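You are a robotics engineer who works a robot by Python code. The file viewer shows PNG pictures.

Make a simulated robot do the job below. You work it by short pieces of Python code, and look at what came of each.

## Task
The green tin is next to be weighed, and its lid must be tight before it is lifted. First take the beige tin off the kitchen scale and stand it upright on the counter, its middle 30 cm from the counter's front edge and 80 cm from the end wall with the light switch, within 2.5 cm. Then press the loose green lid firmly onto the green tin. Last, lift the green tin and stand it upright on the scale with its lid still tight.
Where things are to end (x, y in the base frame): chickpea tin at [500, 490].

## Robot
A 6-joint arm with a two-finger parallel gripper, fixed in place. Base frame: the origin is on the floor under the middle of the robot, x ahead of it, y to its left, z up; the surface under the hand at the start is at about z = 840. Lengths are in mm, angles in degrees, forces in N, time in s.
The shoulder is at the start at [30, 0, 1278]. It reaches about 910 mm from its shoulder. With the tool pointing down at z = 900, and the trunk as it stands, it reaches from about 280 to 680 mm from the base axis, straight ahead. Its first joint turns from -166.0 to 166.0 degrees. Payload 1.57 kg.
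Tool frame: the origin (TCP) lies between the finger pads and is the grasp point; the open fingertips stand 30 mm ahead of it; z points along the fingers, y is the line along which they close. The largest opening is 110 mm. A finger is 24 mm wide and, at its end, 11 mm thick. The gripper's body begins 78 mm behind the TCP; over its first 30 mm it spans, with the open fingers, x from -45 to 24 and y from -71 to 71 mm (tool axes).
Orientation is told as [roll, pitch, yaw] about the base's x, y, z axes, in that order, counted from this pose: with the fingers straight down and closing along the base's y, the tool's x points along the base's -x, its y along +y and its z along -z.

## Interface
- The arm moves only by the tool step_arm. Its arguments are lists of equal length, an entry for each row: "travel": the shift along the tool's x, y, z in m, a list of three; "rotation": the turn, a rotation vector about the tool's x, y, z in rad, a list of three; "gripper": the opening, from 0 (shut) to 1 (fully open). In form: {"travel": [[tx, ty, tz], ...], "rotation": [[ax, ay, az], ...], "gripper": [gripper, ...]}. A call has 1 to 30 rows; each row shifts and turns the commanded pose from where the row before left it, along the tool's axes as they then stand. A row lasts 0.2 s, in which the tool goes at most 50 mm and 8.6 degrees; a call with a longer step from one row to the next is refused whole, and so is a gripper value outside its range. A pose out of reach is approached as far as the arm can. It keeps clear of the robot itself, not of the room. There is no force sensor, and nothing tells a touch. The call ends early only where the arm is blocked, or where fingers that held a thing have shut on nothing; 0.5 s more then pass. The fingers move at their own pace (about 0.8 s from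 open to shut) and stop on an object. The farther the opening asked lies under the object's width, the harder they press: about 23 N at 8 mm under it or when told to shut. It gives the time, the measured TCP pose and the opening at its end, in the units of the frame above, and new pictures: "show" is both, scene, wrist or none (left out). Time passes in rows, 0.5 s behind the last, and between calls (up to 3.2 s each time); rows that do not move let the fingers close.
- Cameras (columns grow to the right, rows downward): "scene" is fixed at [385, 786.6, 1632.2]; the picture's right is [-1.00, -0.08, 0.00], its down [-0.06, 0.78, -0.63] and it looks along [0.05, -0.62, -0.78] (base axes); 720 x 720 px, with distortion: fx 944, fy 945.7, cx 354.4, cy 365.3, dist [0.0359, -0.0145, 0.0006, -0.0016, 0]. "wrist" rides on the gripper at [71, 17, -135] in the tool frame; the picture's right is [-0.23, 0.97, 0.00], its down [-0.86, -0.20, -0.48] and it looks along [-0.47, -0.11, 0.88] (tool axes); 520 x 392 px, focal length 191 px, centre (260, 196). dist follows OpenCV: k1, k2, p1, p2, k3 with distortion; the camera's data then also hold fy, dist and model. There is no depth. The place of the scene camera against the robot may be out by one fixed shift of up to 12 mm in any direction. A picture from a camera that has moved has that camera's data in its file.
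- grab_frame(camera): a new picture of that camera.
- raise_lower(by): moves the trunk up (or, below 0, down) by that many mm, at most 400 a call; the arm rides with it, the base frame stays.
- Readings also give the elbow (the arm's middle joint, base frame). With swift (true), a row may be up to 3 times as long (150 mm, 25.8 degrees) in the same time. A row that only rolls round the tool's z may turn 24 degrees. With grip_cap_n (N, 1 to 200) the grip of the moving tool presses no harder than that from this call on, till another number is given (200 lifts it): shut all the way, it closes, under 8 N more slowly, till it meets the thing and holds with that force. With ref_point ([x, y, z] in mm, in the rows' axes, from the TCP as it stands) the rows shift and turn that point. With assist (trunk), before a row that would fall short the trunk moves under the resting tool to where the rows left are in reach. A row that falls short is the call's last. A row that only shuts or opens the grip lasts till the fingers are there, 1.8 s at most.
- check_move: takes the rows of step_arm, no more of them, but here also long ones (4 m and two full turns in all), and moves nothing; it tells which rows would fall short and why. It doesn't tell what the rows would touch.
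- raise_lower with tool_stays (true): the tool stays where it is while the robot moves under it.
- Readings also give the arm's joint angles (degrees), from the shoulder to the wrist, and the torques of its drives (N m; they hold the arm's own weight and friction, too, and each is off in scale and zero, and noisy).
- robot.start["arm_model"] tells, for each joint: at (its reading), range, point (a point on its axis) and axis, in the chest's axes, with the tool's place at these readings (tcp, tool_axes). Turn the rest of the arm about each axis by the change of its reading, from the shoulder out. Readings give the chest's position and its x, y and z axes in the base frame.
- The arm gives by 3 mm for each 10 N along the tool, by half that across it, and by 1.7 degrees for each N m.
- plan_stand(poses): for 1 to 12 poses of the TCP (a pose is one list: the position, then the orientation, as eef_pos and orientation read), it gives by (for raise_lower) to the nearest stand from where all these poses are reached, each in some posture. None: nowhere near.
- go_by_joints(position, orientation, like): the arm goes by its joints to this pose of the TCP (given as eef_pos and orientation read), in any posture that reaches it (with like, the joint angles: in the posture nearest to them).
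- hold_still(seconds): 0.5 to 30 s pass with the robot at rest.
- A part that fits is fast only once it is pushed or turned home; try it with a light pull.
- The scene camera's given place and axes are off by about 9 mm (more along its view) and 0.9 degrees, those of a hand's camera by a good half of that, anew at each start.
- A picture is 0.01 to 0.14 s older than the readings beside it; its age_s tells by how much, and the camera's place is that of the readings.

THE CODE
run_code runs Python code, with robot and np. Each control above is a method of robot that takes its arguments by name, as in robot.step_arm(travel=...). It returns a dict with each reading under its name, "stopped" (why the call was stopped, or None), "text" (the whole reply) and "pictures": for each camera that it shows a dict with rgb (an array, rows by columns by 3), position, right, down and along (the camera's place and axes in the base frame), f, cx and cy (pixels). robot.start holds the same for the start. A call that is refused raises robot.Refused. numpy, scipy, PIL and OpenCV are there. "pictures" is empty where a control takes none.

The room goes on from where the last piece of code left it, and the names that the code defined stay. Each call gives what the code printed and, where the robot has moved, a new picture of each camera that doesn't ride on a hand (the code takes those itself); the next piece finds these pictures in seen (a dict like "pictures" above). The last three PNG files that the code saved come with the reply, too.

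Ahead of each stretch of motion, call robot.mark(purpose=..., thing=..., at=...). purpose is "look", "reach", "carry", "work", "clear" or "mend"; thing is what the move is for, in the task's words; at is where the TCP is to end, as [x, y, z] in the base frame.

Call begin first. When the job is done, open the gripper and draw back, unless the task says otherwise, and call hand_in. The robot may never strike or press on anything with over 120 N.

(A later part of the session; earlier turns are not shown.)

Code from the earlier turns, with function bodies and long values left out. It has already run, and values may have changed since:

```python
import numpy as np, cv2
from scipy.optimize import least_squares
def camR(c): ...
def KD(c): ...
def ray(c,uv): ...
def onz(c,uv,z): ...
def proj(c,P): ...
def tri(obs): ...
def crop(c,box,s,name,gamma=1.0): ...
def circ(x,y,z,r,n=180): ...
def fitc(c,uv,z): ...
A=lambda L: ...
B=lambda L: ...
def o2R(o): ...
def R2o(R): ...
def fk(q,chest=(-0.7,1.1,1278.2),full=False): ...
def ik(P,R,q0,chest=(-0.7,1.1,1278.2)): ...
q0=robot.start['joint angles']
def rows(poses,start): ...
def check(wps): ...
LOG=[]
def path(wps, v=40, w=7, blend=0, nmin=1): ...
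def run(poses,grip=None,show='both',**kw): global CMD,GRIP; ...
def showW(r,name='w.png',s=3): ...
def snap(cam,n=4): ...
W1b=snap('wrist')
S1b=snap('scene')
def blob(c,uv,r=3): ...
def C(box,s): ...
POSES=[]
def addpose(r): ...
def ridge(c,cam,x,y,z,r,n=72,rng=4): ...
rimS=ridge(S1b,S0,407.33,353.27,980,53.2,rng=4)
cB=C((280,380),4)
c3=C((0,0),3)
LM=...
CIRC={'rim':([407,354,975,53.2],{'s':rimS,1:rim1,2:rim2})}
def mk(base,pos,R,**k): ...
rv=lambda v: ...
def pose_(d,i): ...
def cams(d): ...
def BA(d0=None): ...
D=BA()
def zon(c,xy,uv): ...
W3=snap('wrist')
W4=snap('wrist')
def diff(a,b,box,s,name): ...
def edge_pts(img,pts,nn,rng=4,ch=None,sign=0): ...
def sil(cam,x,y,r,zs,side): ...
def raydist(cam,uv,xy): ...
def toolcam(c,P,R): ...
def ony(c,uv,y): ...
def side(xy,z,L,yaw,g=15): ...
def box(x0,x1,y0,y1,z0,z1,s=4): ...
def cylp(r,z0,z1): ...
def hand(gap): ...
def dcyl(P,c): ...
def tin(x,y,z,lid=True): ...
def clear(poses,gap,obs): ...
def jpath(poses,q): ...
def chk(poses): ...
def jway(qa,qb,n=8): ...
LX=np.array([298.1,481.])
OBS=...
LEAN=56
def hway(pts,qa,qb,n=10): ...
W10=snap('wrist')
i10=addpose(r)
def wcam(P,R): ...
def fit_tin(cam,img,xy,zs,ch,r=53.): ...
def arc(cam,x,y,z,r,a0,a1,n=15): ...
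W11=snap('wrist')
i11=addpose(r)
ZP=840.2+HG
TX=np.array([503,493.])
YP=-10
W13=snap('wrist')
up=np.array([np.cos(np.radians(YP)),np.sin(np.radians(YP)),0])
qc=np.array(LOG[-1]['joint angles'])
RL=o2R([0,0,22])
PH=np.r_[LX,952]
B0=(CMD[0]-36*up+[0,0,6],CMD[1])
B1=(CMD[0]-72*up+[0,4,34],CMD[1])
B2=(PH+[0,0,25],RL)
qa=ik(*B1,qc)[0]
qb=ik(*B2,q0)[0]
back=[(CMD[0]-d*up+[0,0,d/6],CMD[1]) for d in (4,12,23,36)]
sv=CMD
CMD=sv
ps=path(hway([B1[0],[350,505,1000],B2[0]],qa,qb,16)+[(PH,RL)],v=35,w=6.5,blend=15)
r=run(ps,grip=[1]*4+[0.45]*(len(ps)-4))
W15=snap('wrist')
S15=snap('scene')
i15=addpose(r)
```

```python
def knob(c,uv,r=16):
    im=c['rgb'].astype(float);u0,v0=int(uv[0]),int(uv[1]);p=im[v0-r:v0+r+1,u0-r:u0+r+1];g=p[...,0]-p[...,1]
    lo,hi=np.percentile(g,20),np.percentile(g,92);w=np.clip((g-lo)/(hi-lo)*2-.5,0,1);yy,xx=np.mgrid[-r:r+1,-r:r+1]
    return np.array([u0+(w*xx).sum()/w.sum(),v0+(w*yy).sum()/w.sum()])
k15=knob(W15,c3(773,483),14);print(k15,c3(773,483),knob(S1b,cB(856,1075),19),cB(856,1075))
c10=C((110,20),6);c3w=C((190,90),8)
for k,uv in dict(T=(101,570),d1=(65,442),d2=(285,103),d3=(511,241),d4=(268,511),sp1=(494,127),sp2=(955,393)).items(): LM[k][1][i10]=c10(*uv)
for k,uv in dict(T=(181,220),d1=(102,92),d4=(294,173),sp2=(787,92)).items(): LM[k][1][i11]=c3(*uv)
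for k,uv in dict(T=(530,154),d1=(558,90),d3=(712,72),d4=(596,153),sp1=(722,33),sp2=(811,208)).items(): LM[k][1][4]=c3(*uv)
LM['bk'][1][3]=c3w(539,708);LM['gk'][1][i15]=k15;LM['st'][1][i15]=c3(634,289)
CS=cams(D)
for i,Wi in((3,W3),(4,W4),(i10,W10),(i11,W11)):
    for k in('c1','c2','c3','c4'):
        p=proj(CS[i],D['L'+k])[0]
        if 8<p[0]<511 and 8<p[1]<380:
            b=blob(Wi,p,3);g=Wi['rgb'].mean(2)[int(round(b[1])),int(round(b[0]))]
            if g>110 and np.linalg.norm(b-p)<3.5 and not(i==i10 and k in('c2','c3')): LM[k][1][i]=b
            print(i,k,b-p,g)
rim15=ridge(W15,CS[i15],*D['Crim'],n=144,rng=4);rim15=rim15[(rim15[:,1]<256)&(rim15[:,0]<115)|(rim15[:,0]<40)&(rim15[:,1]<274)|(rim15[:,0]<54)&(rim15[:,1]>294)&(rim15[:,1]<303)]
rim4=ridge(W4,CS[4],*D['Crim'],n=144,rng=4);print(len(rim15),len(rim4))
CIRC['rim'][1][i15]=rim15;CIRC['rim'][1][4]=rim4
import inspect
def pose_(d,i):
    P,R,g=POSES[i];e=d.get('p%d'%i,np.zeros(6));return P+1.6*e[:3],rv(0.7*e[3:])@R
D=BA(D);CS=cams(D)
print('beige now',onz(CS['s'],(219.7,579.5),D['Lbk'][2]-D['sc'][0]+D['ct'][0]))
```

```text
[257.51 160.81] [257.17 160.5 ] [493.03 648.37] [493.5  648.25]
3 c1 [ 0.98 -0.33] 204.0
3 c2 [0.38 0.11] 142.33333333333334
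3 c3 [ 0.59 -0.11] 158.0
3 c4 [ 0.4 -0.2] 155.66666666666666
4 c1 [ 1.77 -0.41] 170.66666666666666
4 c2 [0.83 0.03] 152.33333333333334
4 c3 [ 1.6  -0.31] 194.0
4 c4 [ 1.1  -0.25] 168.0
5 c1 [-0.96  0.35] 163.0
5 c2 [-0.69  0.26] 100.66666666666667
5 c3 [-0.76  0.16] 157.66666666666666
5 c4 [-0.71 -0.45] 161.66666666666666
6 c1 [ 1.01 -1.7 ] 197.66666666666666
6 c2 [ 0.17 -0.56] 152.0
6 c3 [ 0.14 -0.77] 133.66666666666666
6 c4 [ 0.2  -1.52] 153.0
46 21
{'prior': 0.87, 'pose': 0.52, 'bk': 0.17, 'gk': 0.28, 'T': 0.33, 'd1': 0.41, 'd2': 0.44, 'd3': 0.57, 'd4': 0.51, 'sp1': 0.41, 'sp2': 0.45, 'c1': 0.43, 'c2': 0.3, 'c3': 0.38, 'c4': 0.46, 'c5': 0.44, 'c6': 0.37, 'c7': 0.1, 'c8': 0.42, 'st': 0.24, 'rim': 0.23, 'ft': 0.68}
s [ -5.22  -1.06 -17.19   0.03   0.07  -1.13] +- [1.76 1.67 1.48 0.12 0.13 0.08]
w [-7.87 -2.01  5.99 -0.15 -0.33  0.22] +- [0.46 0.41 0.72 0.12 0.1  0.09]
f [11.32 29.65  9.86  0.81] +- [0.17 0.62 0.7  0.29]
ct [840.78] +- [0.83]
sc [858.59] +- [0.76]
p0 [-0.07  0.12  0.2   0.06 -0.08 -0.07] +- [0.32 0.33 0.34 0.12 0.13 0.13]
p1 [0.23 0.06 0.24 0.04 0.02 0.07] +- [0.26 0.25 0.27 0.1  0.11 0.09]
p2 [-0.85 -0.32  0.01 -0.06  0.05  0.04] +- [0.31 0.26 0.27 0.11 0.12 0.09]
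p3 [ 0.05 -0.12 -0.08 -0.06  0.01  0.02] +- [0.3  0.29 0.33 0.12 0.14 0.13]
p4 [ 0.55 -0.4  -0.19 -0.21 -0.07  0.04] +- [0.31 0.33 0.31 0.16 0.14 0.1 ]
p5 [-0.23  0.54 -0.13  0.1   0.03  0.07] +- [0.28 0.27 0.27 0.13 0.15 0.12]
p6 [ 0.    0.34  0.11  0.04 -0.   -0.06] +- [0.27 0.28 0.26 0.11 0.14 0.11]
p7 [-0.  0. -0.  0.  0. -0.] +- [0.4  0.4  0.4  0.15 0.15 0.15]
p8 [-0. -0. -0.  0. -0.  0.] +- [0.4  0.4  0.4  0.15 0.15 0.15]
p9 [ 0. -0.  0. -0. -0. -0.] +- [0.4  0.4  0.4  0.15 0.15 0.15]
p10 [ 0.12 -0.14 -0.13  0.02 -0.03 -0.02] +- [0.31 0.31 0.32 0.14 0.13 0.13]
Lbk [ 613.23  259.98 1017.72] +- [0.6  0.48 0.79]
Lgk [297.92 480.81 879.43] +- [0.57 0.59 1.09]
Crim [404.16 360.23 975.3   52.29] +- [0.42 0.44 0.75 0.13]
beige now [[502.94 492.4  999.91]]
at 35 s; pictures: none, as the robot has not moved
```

```python
PL=np.array([298.3,480.9,898.3])
r=run(path([(PL,RL)],v=16),grip=0.36)
W16=snap('wrist');S16=snap('scene');i16=addpose(r)
P,R,_=POSES[i16];k=knob(W16,proj(wcam(P,R),D['Lgk'])[0],18);kt=R.T@(onz(wcam(P,R),k,D['Lgk'][2])[0]-P);print('knob in tool',kt)
assert abs(kt[1])<2 and abs(kt[0])<3
GX=D['Crim'][:2].copy()
robot.mark(purpose='carry',thing='green lid',at=[GX[0],GX[1],1021])
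off=RL@[kt[0],0,0];PT=np.r_[GX-off[:2],1043]
ps=[CMD]+path([(np.r_[PL[:2],1056],RL),(np.r_[PT[:2],1058],RL),(PT,RL)],v=30,blend=22)
print(np.array([p for p,_ in ps]))
r=run(ps,grip=0.0)
W17=snap('wrist');S17=snap('scene');i17=addpose(r)
crop(W17,(180,70,340,220),8,'a.png',0.8);crop(S17,(280,350,470,600),6,'b.png',0.8);diff(W16,W17,(180,70,340,220),8,'c.png')
```

```text
# 15 rows 6 stopped None cmd [298.3 480.9 898.3] [ 0.  0. 22.]
time: 36.5
eef_pos: [298.6, 480.0, 898.0]
orientation: [-0.3, -0.1, 21.9]
finger_gap: 39.0
joint angles: [-61.0, 67.8, 0.0, 75.7, -11.4, 42.5, 28.4]
joint torques: [-1.13, -22.35, -0.16, -6.12, -0.13, 0.12, 0.09]
elbow: [190.6, 289.6, 1373.5]
joints allow a turn about the tool's z of: [140.0, -200.0]
trunk travel left (down, up): [-271.0, 319.0]
chest position: [0.3, 0.7, 1277.6]
chest axes: [[1.0, 0.0, -0.0001], [0.0, 1.0, 0.0], [0.0001, 0.0, 1.0]]
knob in tool [-0.59  0.24 18.57]
[[ 298.3   480.9   898.3 ]
 [ 298.3   480.9   907.55]
 [ 298.3   480.9   926.05]
 [ 298.3   480.9   953.81]
 [ 298.3   480.9   981.56]
 [ 298.3   480.9  1009.31]
 [ 298.42  480.76 1036.88]
 [ 305.53  472.59 1053.94]
 [ 322.32  453.32 1056.46]
 [ 340.55  432.4  1056.8 ]
 [ 358.78  411.47 1057.15]
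 [ 377.    390.55 1057.49]
 [ 394.47  370.49 1056.67]
 [ 403.34  360.31 1051.84]
 [ 403.61  360.   1043.  ]]
# 16 rows 15 stopped None cmd [ 403.61  360.   1043.  ] [ 0.  0. 22.]
time: 40.4
eef_pos: [402.1, 360.4, 1042.4]
orientation: [0.0, -0.1, 22.0]
finger_gap: 19.8
joint angles: [-44.1, 46.2, 0.0, 90.0, -13.4, 51.1, 8.7]
joint torques: [-0.15, -19.61, -0.37, -5.54, -0.05, -0.2, 0.15]
elbow: [228.8, 191.3, 1488.2]
joints allow a turn about the tool's z of: [160.0, -180.0]
trunk travel left (down, up): [-271.0, 319.0]
chest position: [0.2, 0.6, 1277.6]
chest axes: [[1.0, 0.0, 0.0], [0.0, 1.0, 0.0001], [0.0, -0.0001, 1.0]]
at 40 s; pictures: scene, a.png, b.png, c.png
```

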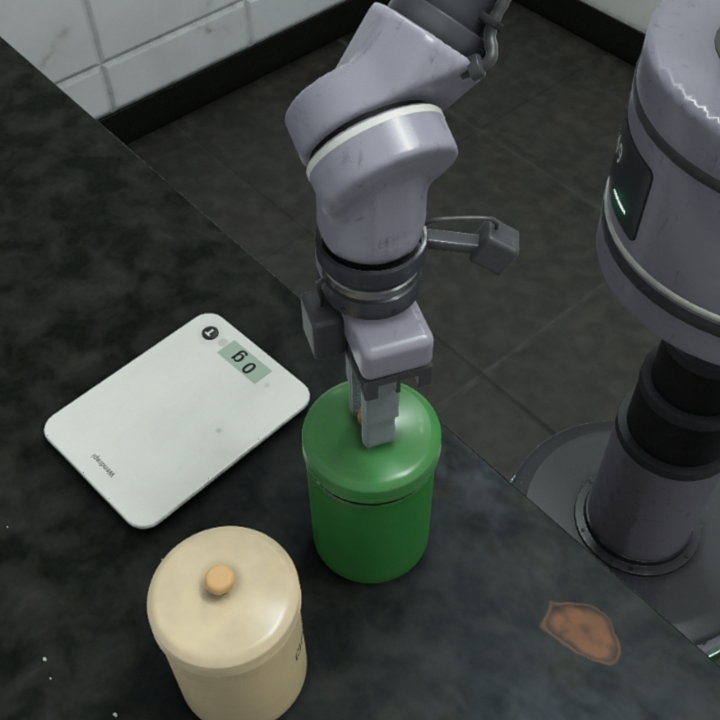

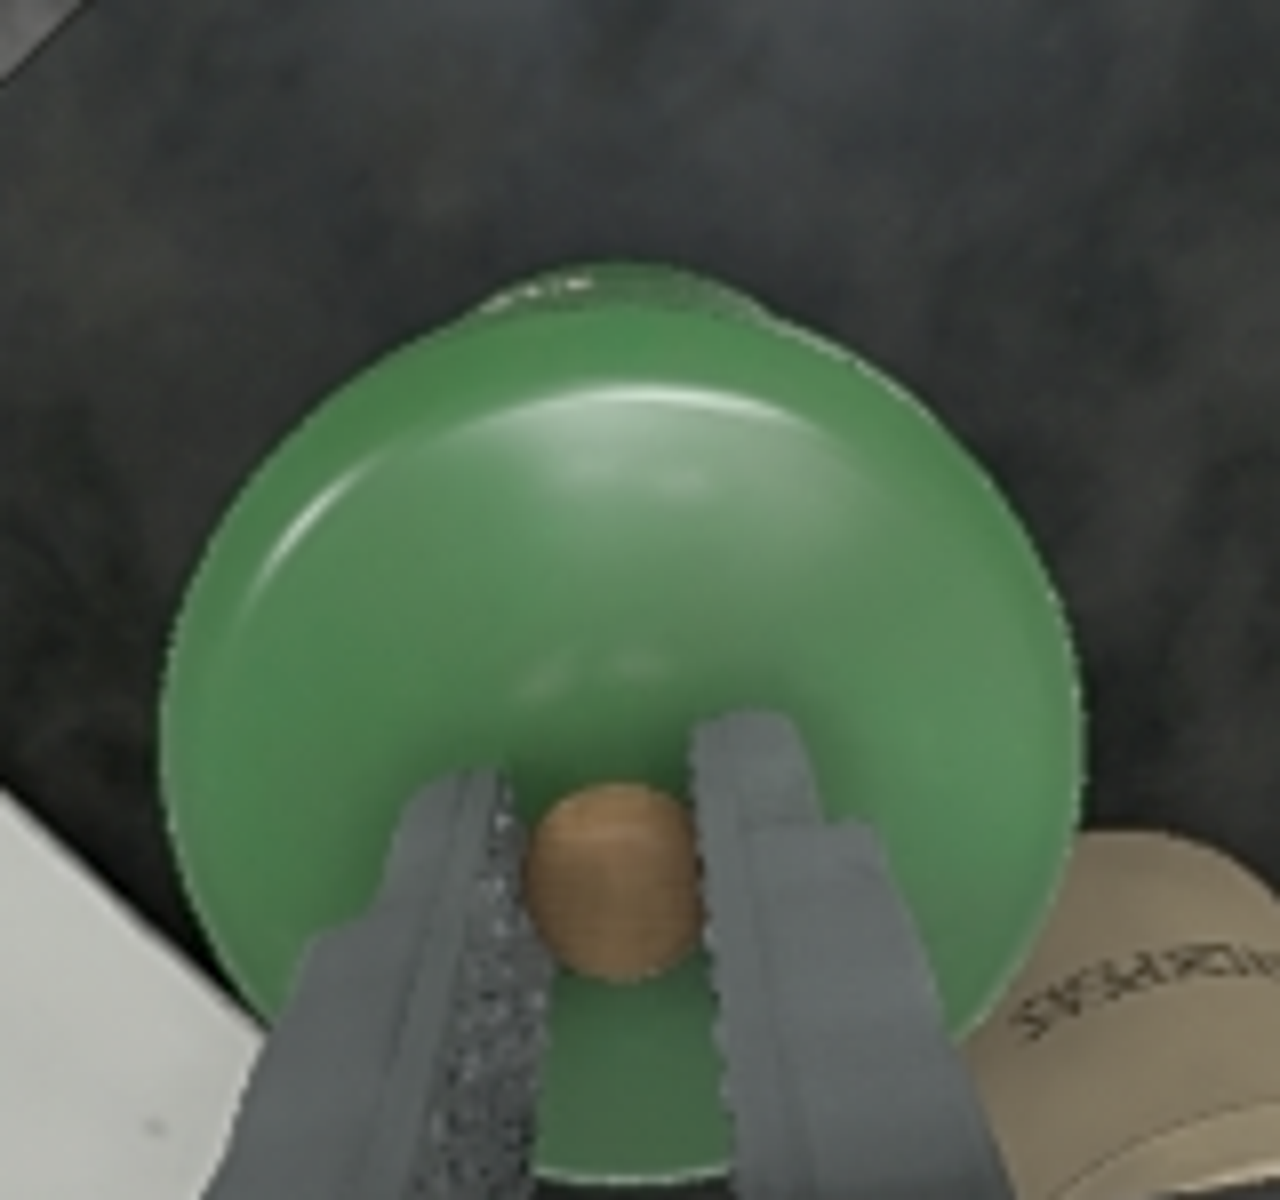

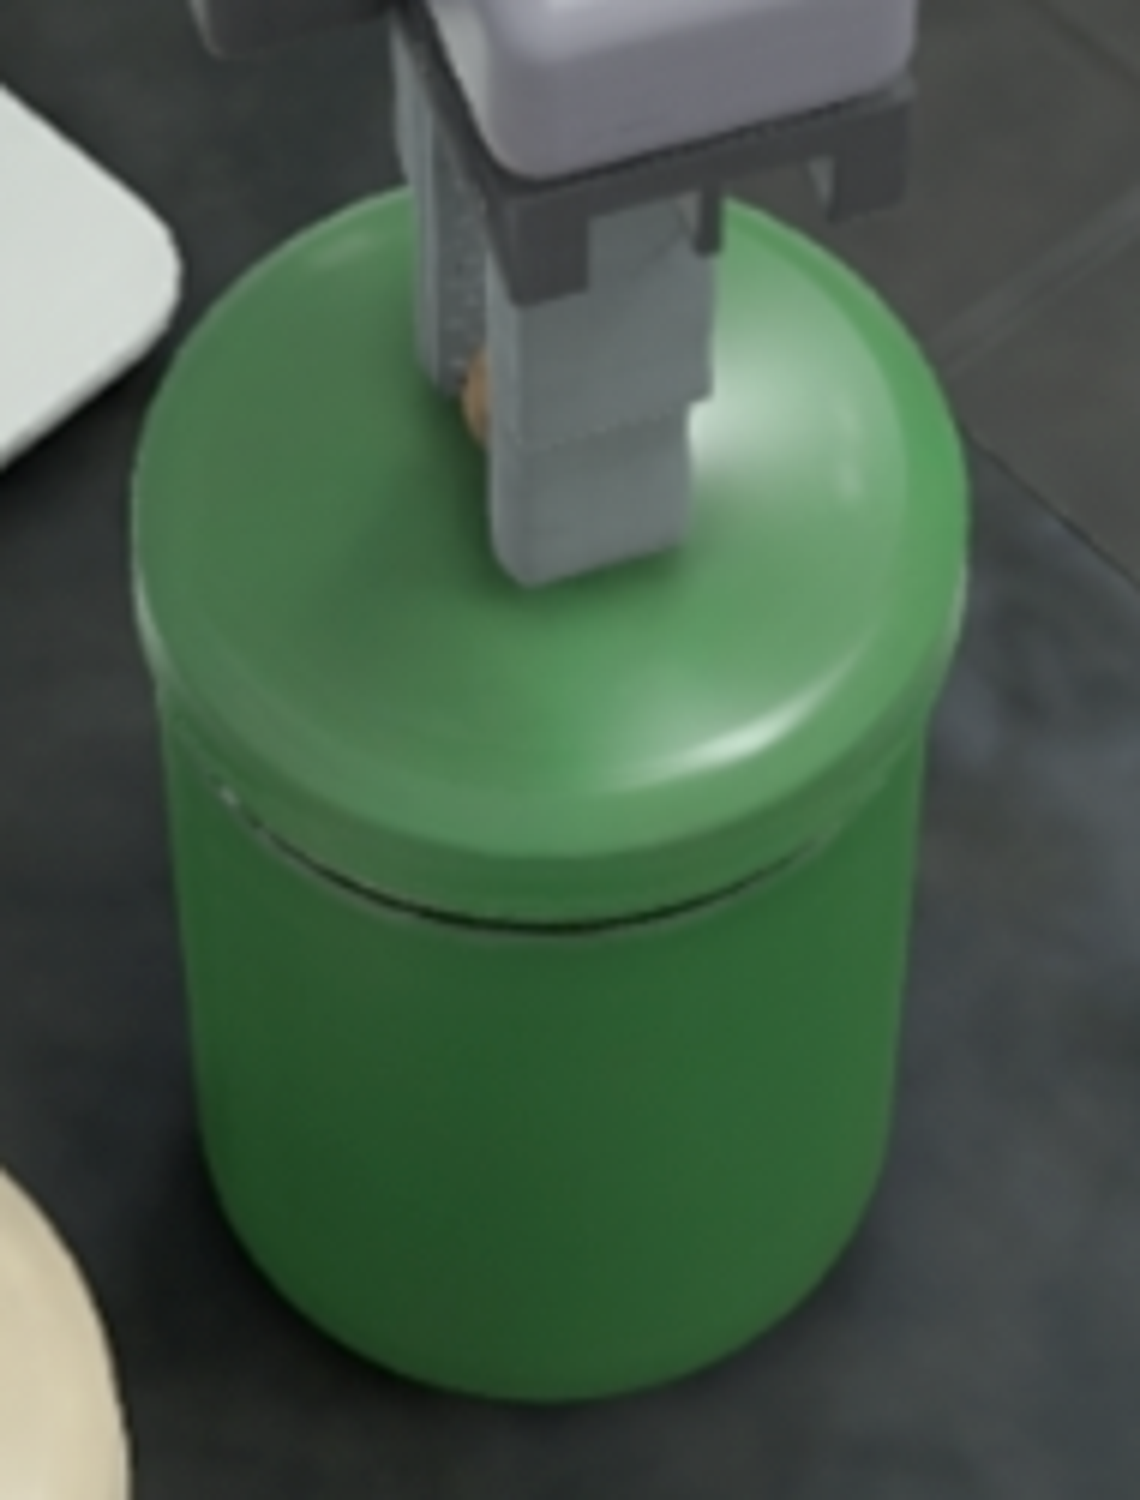

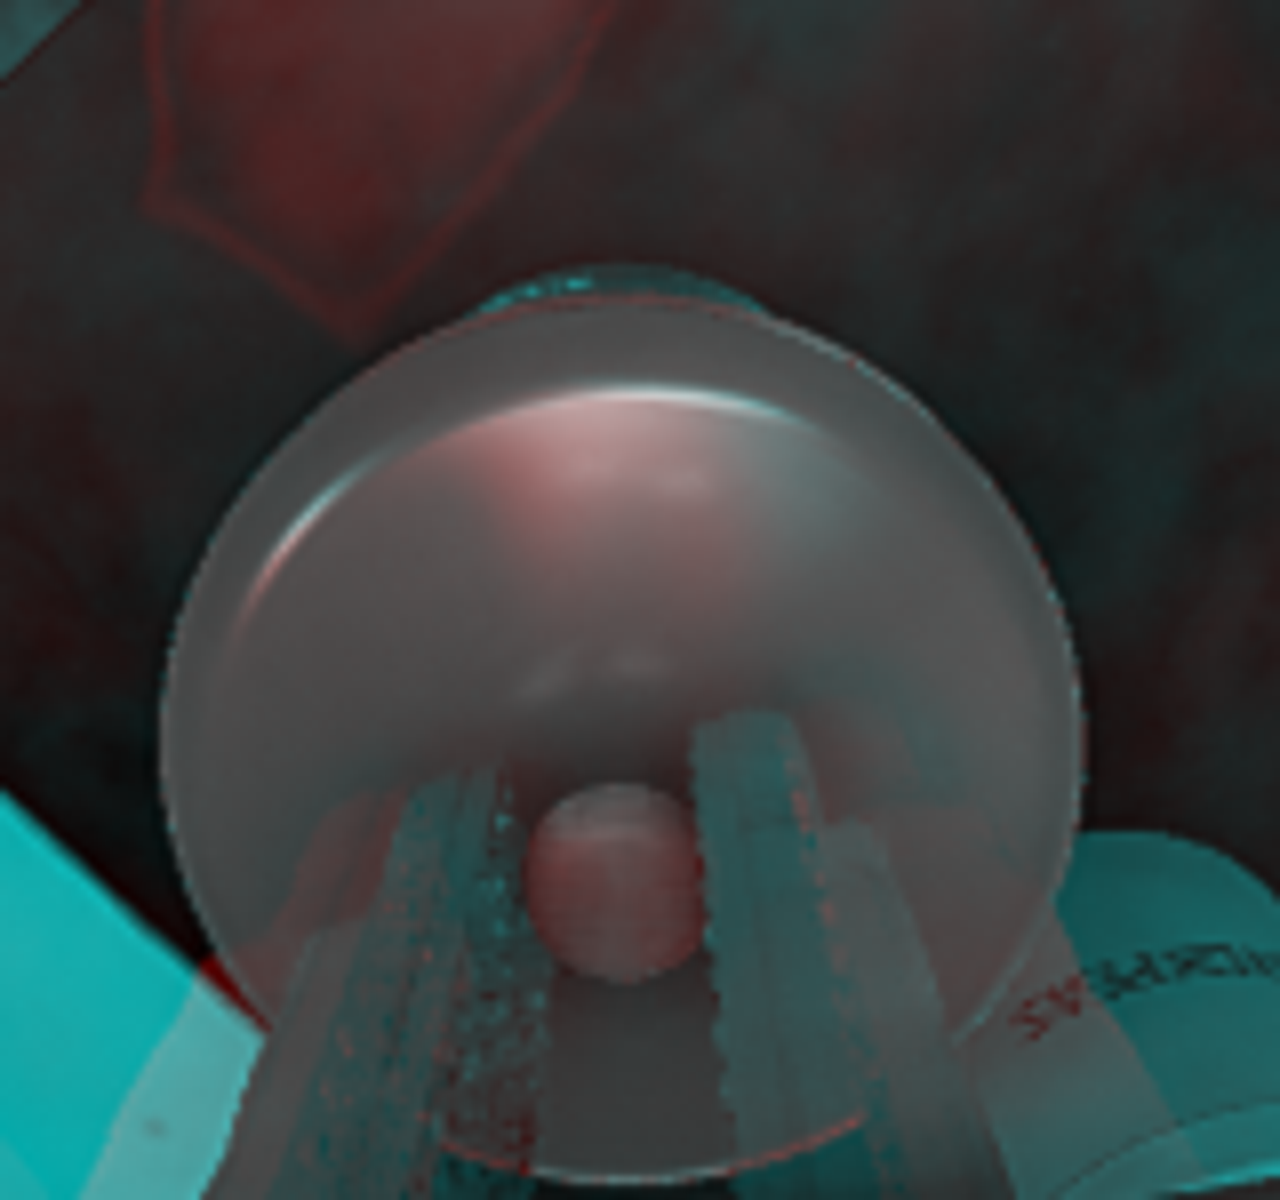

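```python
from scipy.spatial import ConvexHull
PROF=np.array([55.0,15.5,49.5,20.5])
def hull(cam,x,y,z,pr):
    p=proj(cam,np.vstack([circ(x,y,z,pr[0],360),circ(x,y,z+pr[1],pr[0],360),circ(x,y,z+pr[3],pr[2],360)]));return ConvexHull(p),p
def lid_edges(cam,img,xyz,ch,ok=lambda p:np.ones(len(p),bool),rng=3,thr=4):
    h,p=hull(cam,*xyz,PROF);v=p[h.vertices];t=np.roll(v,-1,0)-np.roll(v,1,0);n=np.c_[t[:,1],-t[:,0]];n/=np.linalg.norm(n,axis=1,keepdims=True)
    v,n=v[::3],n[::3];m=ok(v)&(v[:,1]<img.shape[0]-5)&(v[:,1]>4);e,st=edge_pts(img,v[m],n[m],rng,ch=ch,sign=-1);return e[st>thr]
def hd(cam,e,xyz,pr):
    h,_=hull(cam,*xyz,pr);return (e@h.equations[:,:2].T+h.equations[:,2]).max(1)
cs=CS['s'];G=[0,1,0]
e0=lid_edges(cs,S1b['rgb'],[297.9,480.8,840.8],G,lambda p:~((p[:,0]>530)&(p[:,1]<650)))
e15=lid_edges(CS[i15],W15['rgb'],[297.9,480.8,840.8],G,lambda p:(p[:,1]<158)|(p[:,1]>191))
e1=lid_edges(CS[1],W1b['rgb'],[297.9,480.8,840.8],G)
f=least_squares(lambda x:np.r_[hd(cs,e0,[x[0],x[1],840.8],[x[2],x[3],49.5,20.5]),hd(CS[i15],e15,[x[0],x[1],840.8],[x[2],x[3],49.5,20.5]),hd(CS[1],e1,[x[0],x[1],840.8],[x[2],x[3],49.5,20.5])],[297.9,480.8,55,15.5],loss='soft_l1',f_scale=.3);print(f.x,np.std(f.fun));PROF[:2]=f.x[2:]
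f=least_squares(lambda x:hd(cs,e0,[x[0],x[1],840.8],PROF),[297.9,480.8],loss='soft_l1',f_scale=.3);print('scene only',f.x,np.std(f.fun))
ok17=lambda p:((p[:,0]<343)|(p[:,0]>420))&(p[:,1]<462)&~((p[:,0]<318)&(p[:,1]<415))
e17=lid_edges(cs,S17['rgb'],[*GX,985.4],G,ok17)
p,n=arc(cs,*GX,985.4+PROF[1],PROF[0],60,120);ef,st=edge_pts(S17['rgb'],p,n,3,ch=G,sign=-1)
p,n=arc(cs,*GX,985.4,PROF[0],70,115);eb,st=edge_pts(S17['rgb'],p,n,2.5,ch=G,sign=-1)
for z in (984.4,985.4,986.4):
    f=least_squares(lambda x:np.r_[hd(cs,e17,[x[0],x[1],z],PROF),hd(cs,eb,[x[0],x[1],z],PROF)],GX,loss='soft_l1',f_scale=.3);print(z,f.x,np.std(f.fun))
print('rim scene',fitc(cs,rimS,975.3),fitc(cs,ridge(S15,cs,*D['Crim']),975.3))
P,R,_=POSES[i17];cw=wcam(P,R)
ew=lid_edges(cw,W17['rgb'],[*GX,985.2],G,lambda p:(p[:,1]<172)&(p[:,1]>114)|(p[:,1]>215)&(p[:,0]>249)&(p[:,0]<269))
print('lid by wrist',least_squares(lambda x:hd(cw,ew,x,PROF),[*GX,985],loss='soft_l1',f_scale=.3).x)
p,n=arc(cw,*GX,842,52.9,165,215);e,st=edge_pts(W17['rgb'],p,n,2.5,ch=[-.5,1,-.5],sign=-1);print('tin bottom by wrist',np.linalg.norm(onz(cw,e,842)[:,:2]-GX,axis=1))
showW(r);print({k:proj(cw,D['L'+k])[0]*3+1.5 for k in('T','d1','d2','d3','d4','sp1','sp2','st')})
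```

```text
[298.17 480.76  55.18  15.64] 0.23321027160229602
scene only [298.29 480.74] 0.16627492113512696
984.4 [403.37 360.56] 0.19920156705743003
985.4 [403.35 361.21] 0.19997766190048571
986.4 [403.32 361.84] 0.20563773570960772
rim scene (array([404.09, 360.26,  52.3 ]), np.float64(0.16447250029289434)) (array([404.11, 360.28,  52.3 ]), np.float64(0.18576100948749638))
lid by wrist [402.83 360.94 985.06]
tin bottom by wrist [52.95 53.25 53.22 53.37 53.63 53.45 53.43 53.54 53.66 53.96 54.09 53.98 53.97 53.64 53.27]
{'T': array([408.6 , 643.95]), 'd1': array([415.79, 611.29]), 'd2': array([472.5 , 557.49]), 'd3': array([504.35, 583.77]), 'd4': array([447.78, 635.37]), 'sp1': array([503.73, 565.5 ]), 'sp2': array([597.81, 632.78]), 'st': array([959.92,  69.82])}
at 40 s; pictures: w.png
```

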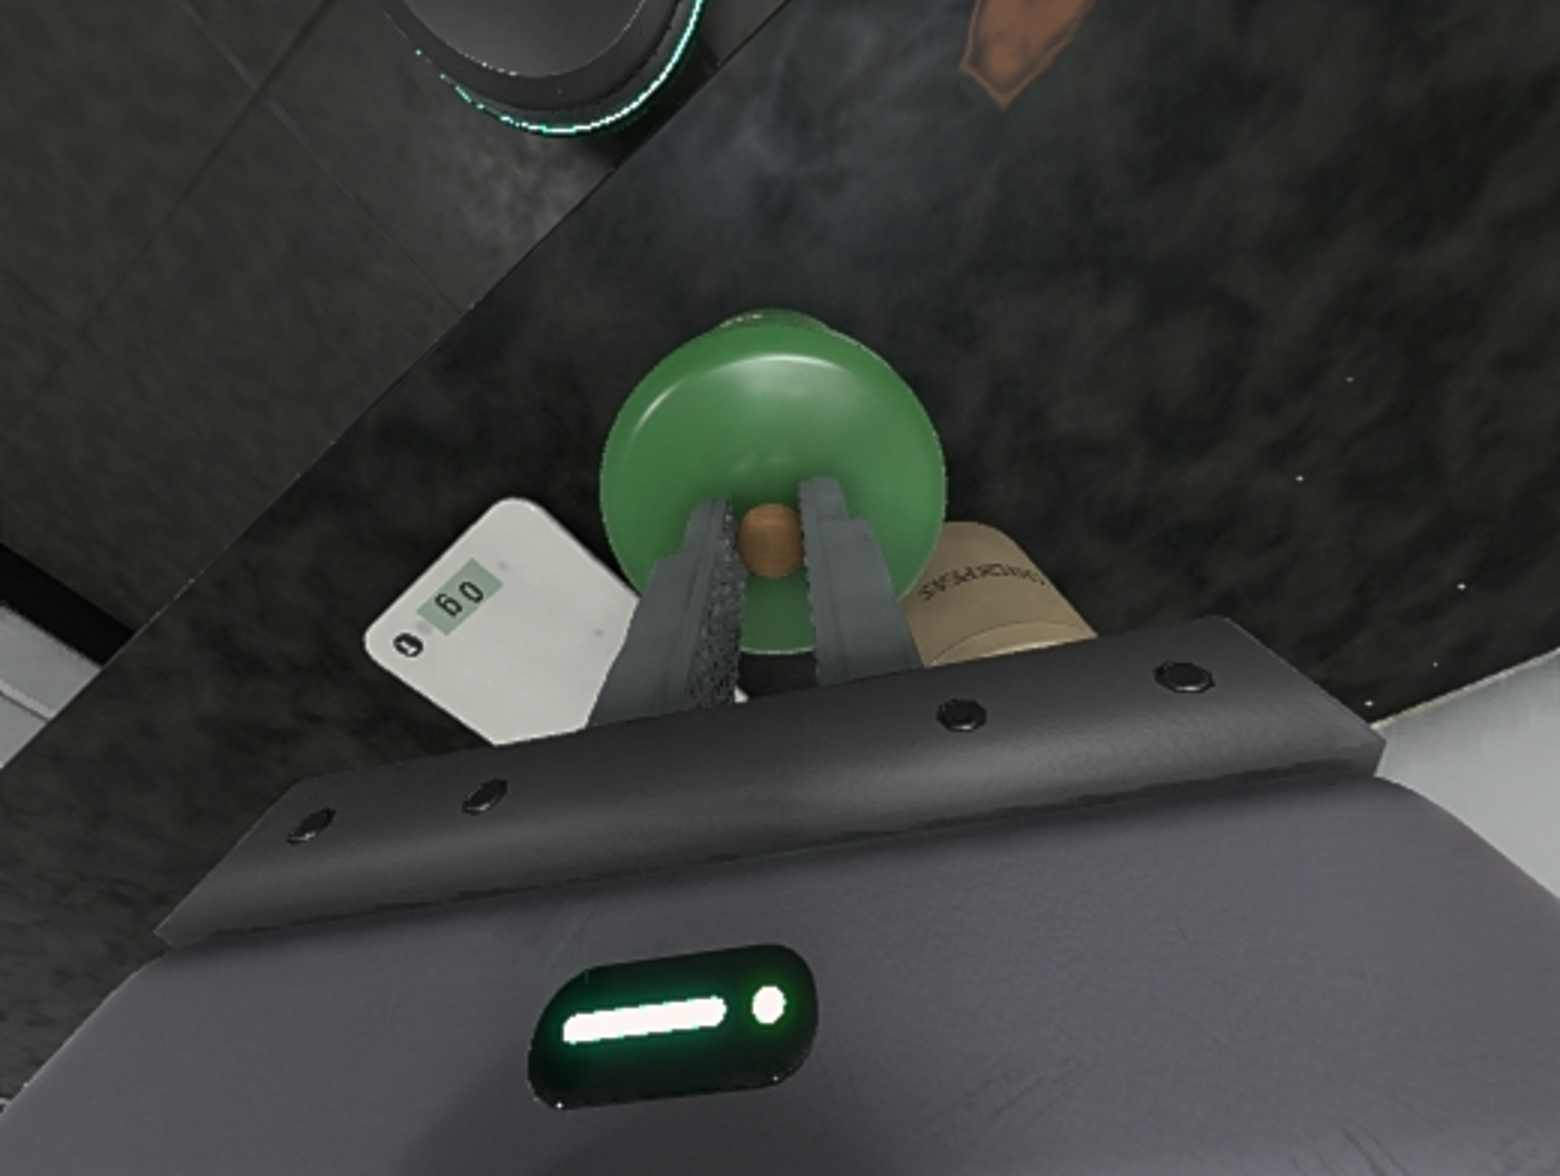

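```python
PT2=PT[:2]+[0.6,-0.6]
robot.mark(purpose='work',thing='green lid',at=[PT2[0],PT2[1],1020.5])
r=run([(np.r_[PT2,z],RL) for z in (1040,1037,1034,1031,1028,1025)])
W18=snap('wrist');S18=snap('scene');i18=addpose(r)
crop(S18,(280,350,470,600),6,'b.png',0.8);diff(W17,W18,(180,70,340,220),8,'c.png')
```

```text
# 17 rows 6 stopped None cmd [ 404.21  359.4  1025.  ] [ 0.  0. 22.]
time: 42.0
eef_pos: [403.3, 360.3, 1024.3]
orientation: [0.0, -0.1, 22.0]
finger_gap: 19.8
joint angles: [-43.9, 48.0, 0.0, 90.1, -12.8, 48.7, 9.3]
joint torques: [-0.9, -20.54, -0.54, -5.51, -0.08, 0.0, 0.07]
elbow: [230.1, 195.1, 1478.9]
joints allow a turn about the tool's z of: [160.0, -180.0]
trunk travel left (down, up): [-271.0, 319.0]
chest position: [0.3, 0.8, 1277.6]
chest axes: [[1.0, 0.0, -0.0001], [0.0, 1.0, 0.0], [0.0001, 0.0, 1.0]]
at 42 s; pictures: scene, b.png, c.png
```

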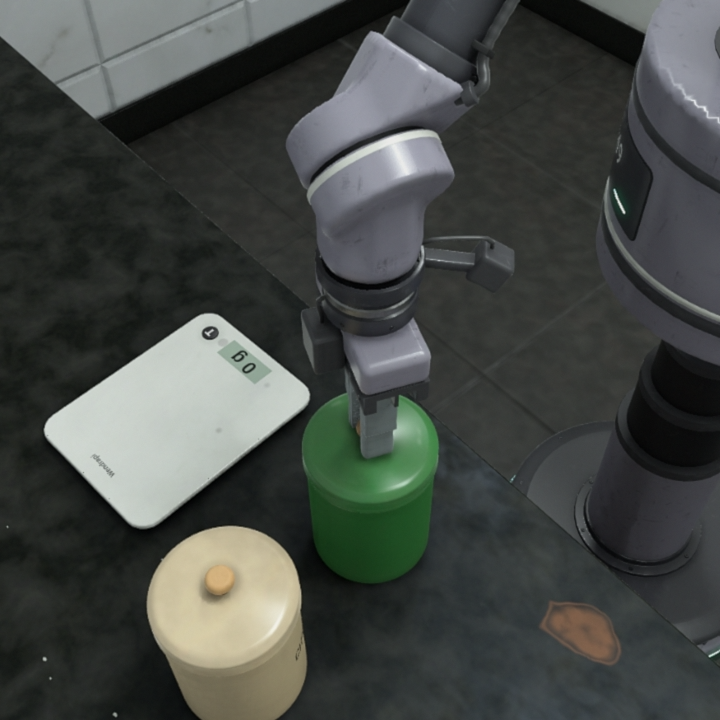

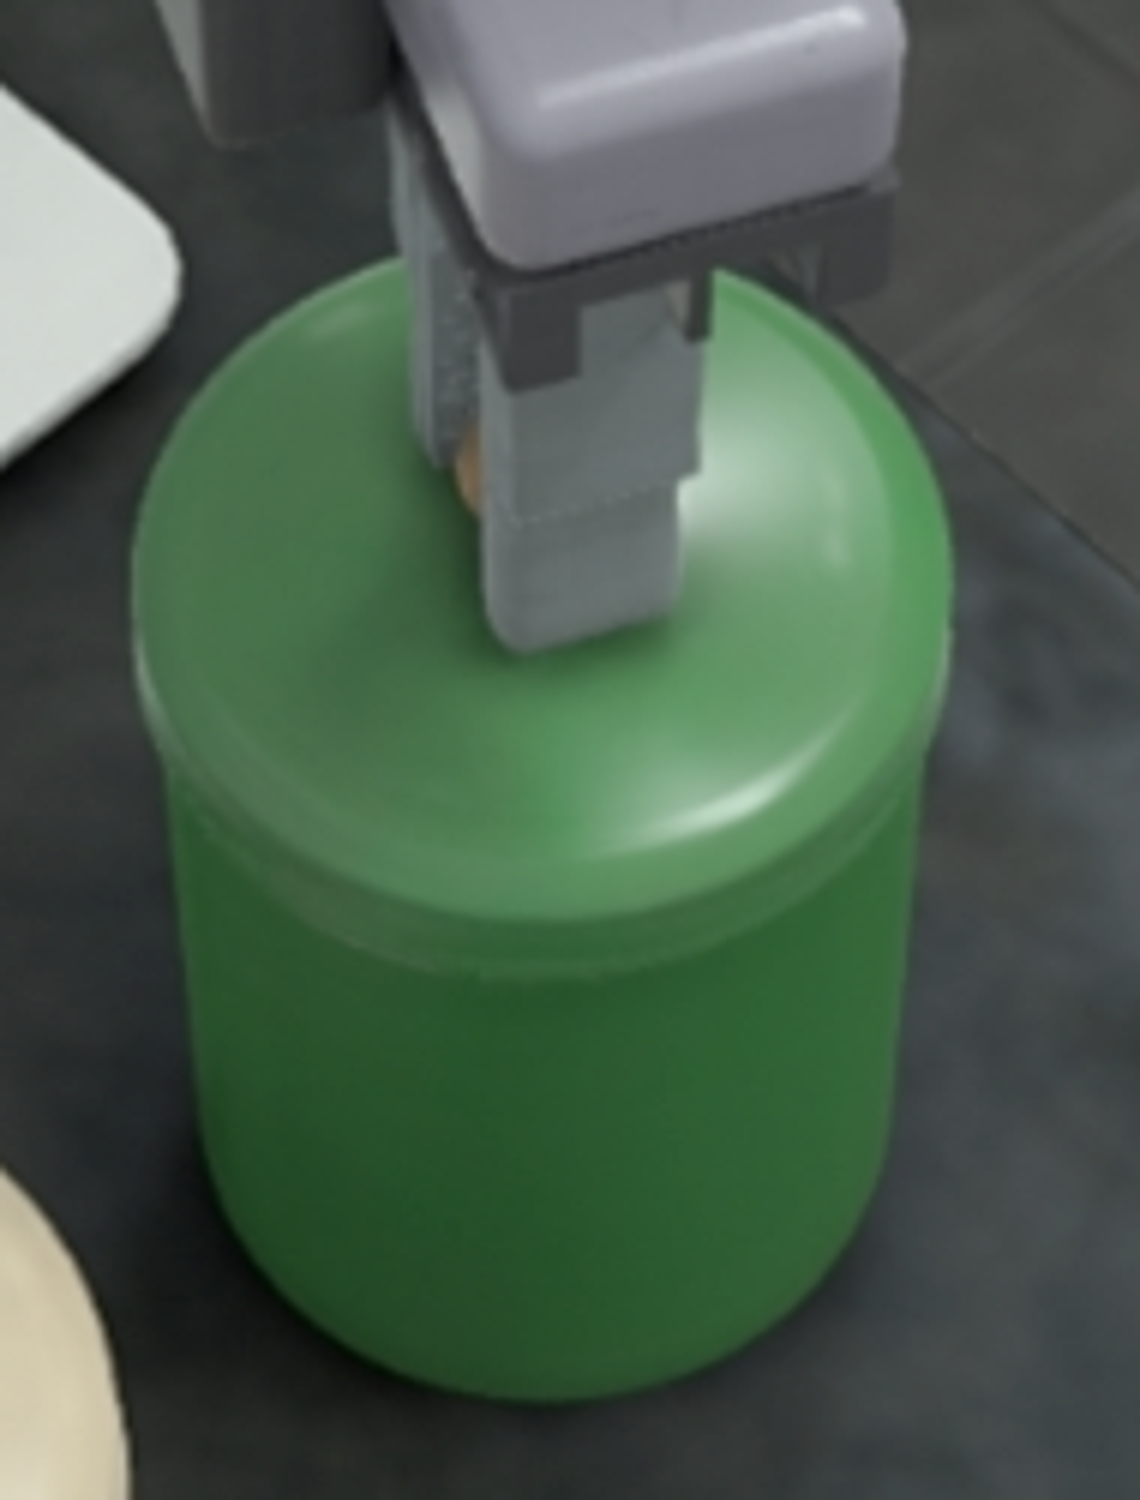

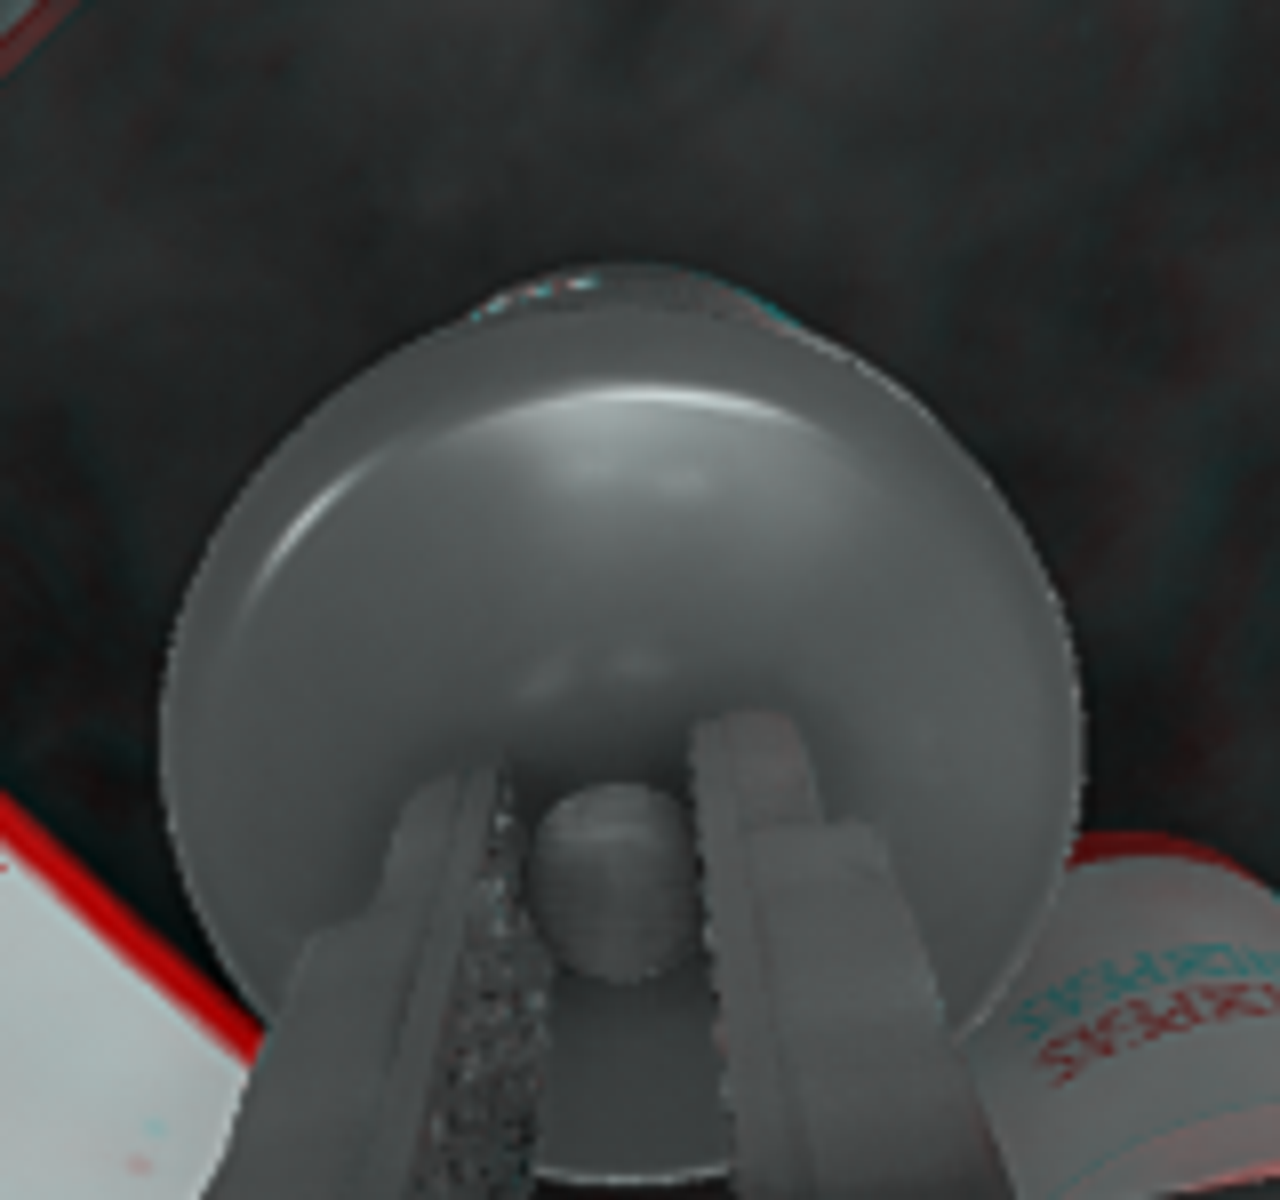

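```python
def lidpose(S,z0,y=None):
    ok=lambda p:((p[:,0]<343)|(p[:,0]>420))&(p[:,1]<470)&~((p[:,0]<318)&(p[:,1]<415))
    e=lid_edges(cs,S['rgb'],[*GX,z0],G,ok)
    p,n=arc(cs,*GX,z0+PROF[1],PROF[0],60,120);ef,st=edge_pts(S['rgb'],p,n,3.5,ch=G,sign=-1)
    f=least_squares(lambda x:np.r_[hd(cs,e,[x[0],GX[1],x[1]],PROF),np.linalg.norm(onz(cs,ef,x[1]+PROF[1])[:,:2]-[x[0],GX[1]],axis=1)-PROF[0]],[GX[0],z0],loss='soft_l1',f_scale=.3)
    p,n=arc(cs,*GX,842,52.9,50,130);e,st=edge_pts(S['rgb'],p,n,4,ch=[-.5,1,-.5],sign=-1)
    return 'lid x,z',f.x,'tin bottom px',np.median(((e-p)*n).sum(1))
def force(r,r0):
    q=r['joint angles'];P,R,ax,pt=fk(q,full=True);X=P+20*R[:,2];J=np.array([np.cross(ax[i],(X-pt[i])/1000) for i in(1,3)])[:,2]
    dt=(np.array(r['joint torques'])-r0['joint torques'])[[1,3]];return -dt/J
print(lidpose(S17,985.2),lidpose(S18,967.2))
r0=LOG[-1]
r=run([(np.r_[PT2,z],RL) for z in (1022,1018,1013,1008,1003,1000)])
W19=snap('wrist');S19=snap('scene');print('force',force(r,r0),lidpose(S19,963))
crop(S19,(280,350,470,600),6,'b.png',0.8);diff(W18,W19,(180,70,340,220),8,'c.png')
```

```text
('lid x,z', array([403.38, 984.03]), 'tin bottom px', np.float64(-0.42696825371010305)) ('lid x,z', array([404.31, 967.78]), 'tin bottom px', np.float64(-0.45354540864748233))
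# 18 rows 6 stopped None cmd [ 404.21  359.4  1000.  ] [ 0.  0. 22.]
time: 43.3
eef_pos: [402.9, 359.3, 1016.1]
orientation: [0.2, -0.2, 22.0]
finger_gap: 20.5
joint angles: [-43.9, 49.5, 0.0, 89.3, -12.5, 47.9, 9.5]
joint torques: [-1.09, 1.54, -0.6, 3.95, -0.09, -0.28, 0.11]
elbow: [233.5, 197.0, 1471.6]
joints allow a turn about the tool's z of: [160.0, -180.0]
trunk travel left (down, up): [-271.0, 319.0]
chest position: [-1.3, -2.0, 1278.5]
chest axes: [[1.0, 0.0, 0.002], [0.0, 1.0, 0.0018], [-0.002, -0.0018, 1.0]]
force [42.38 40.04] ('lid x,z', array([404.17, 961.86]), 'tin bottom px', np.float64(-0.5382133655082657))
at 43 s; pictures: scene, b.png, c.png
```

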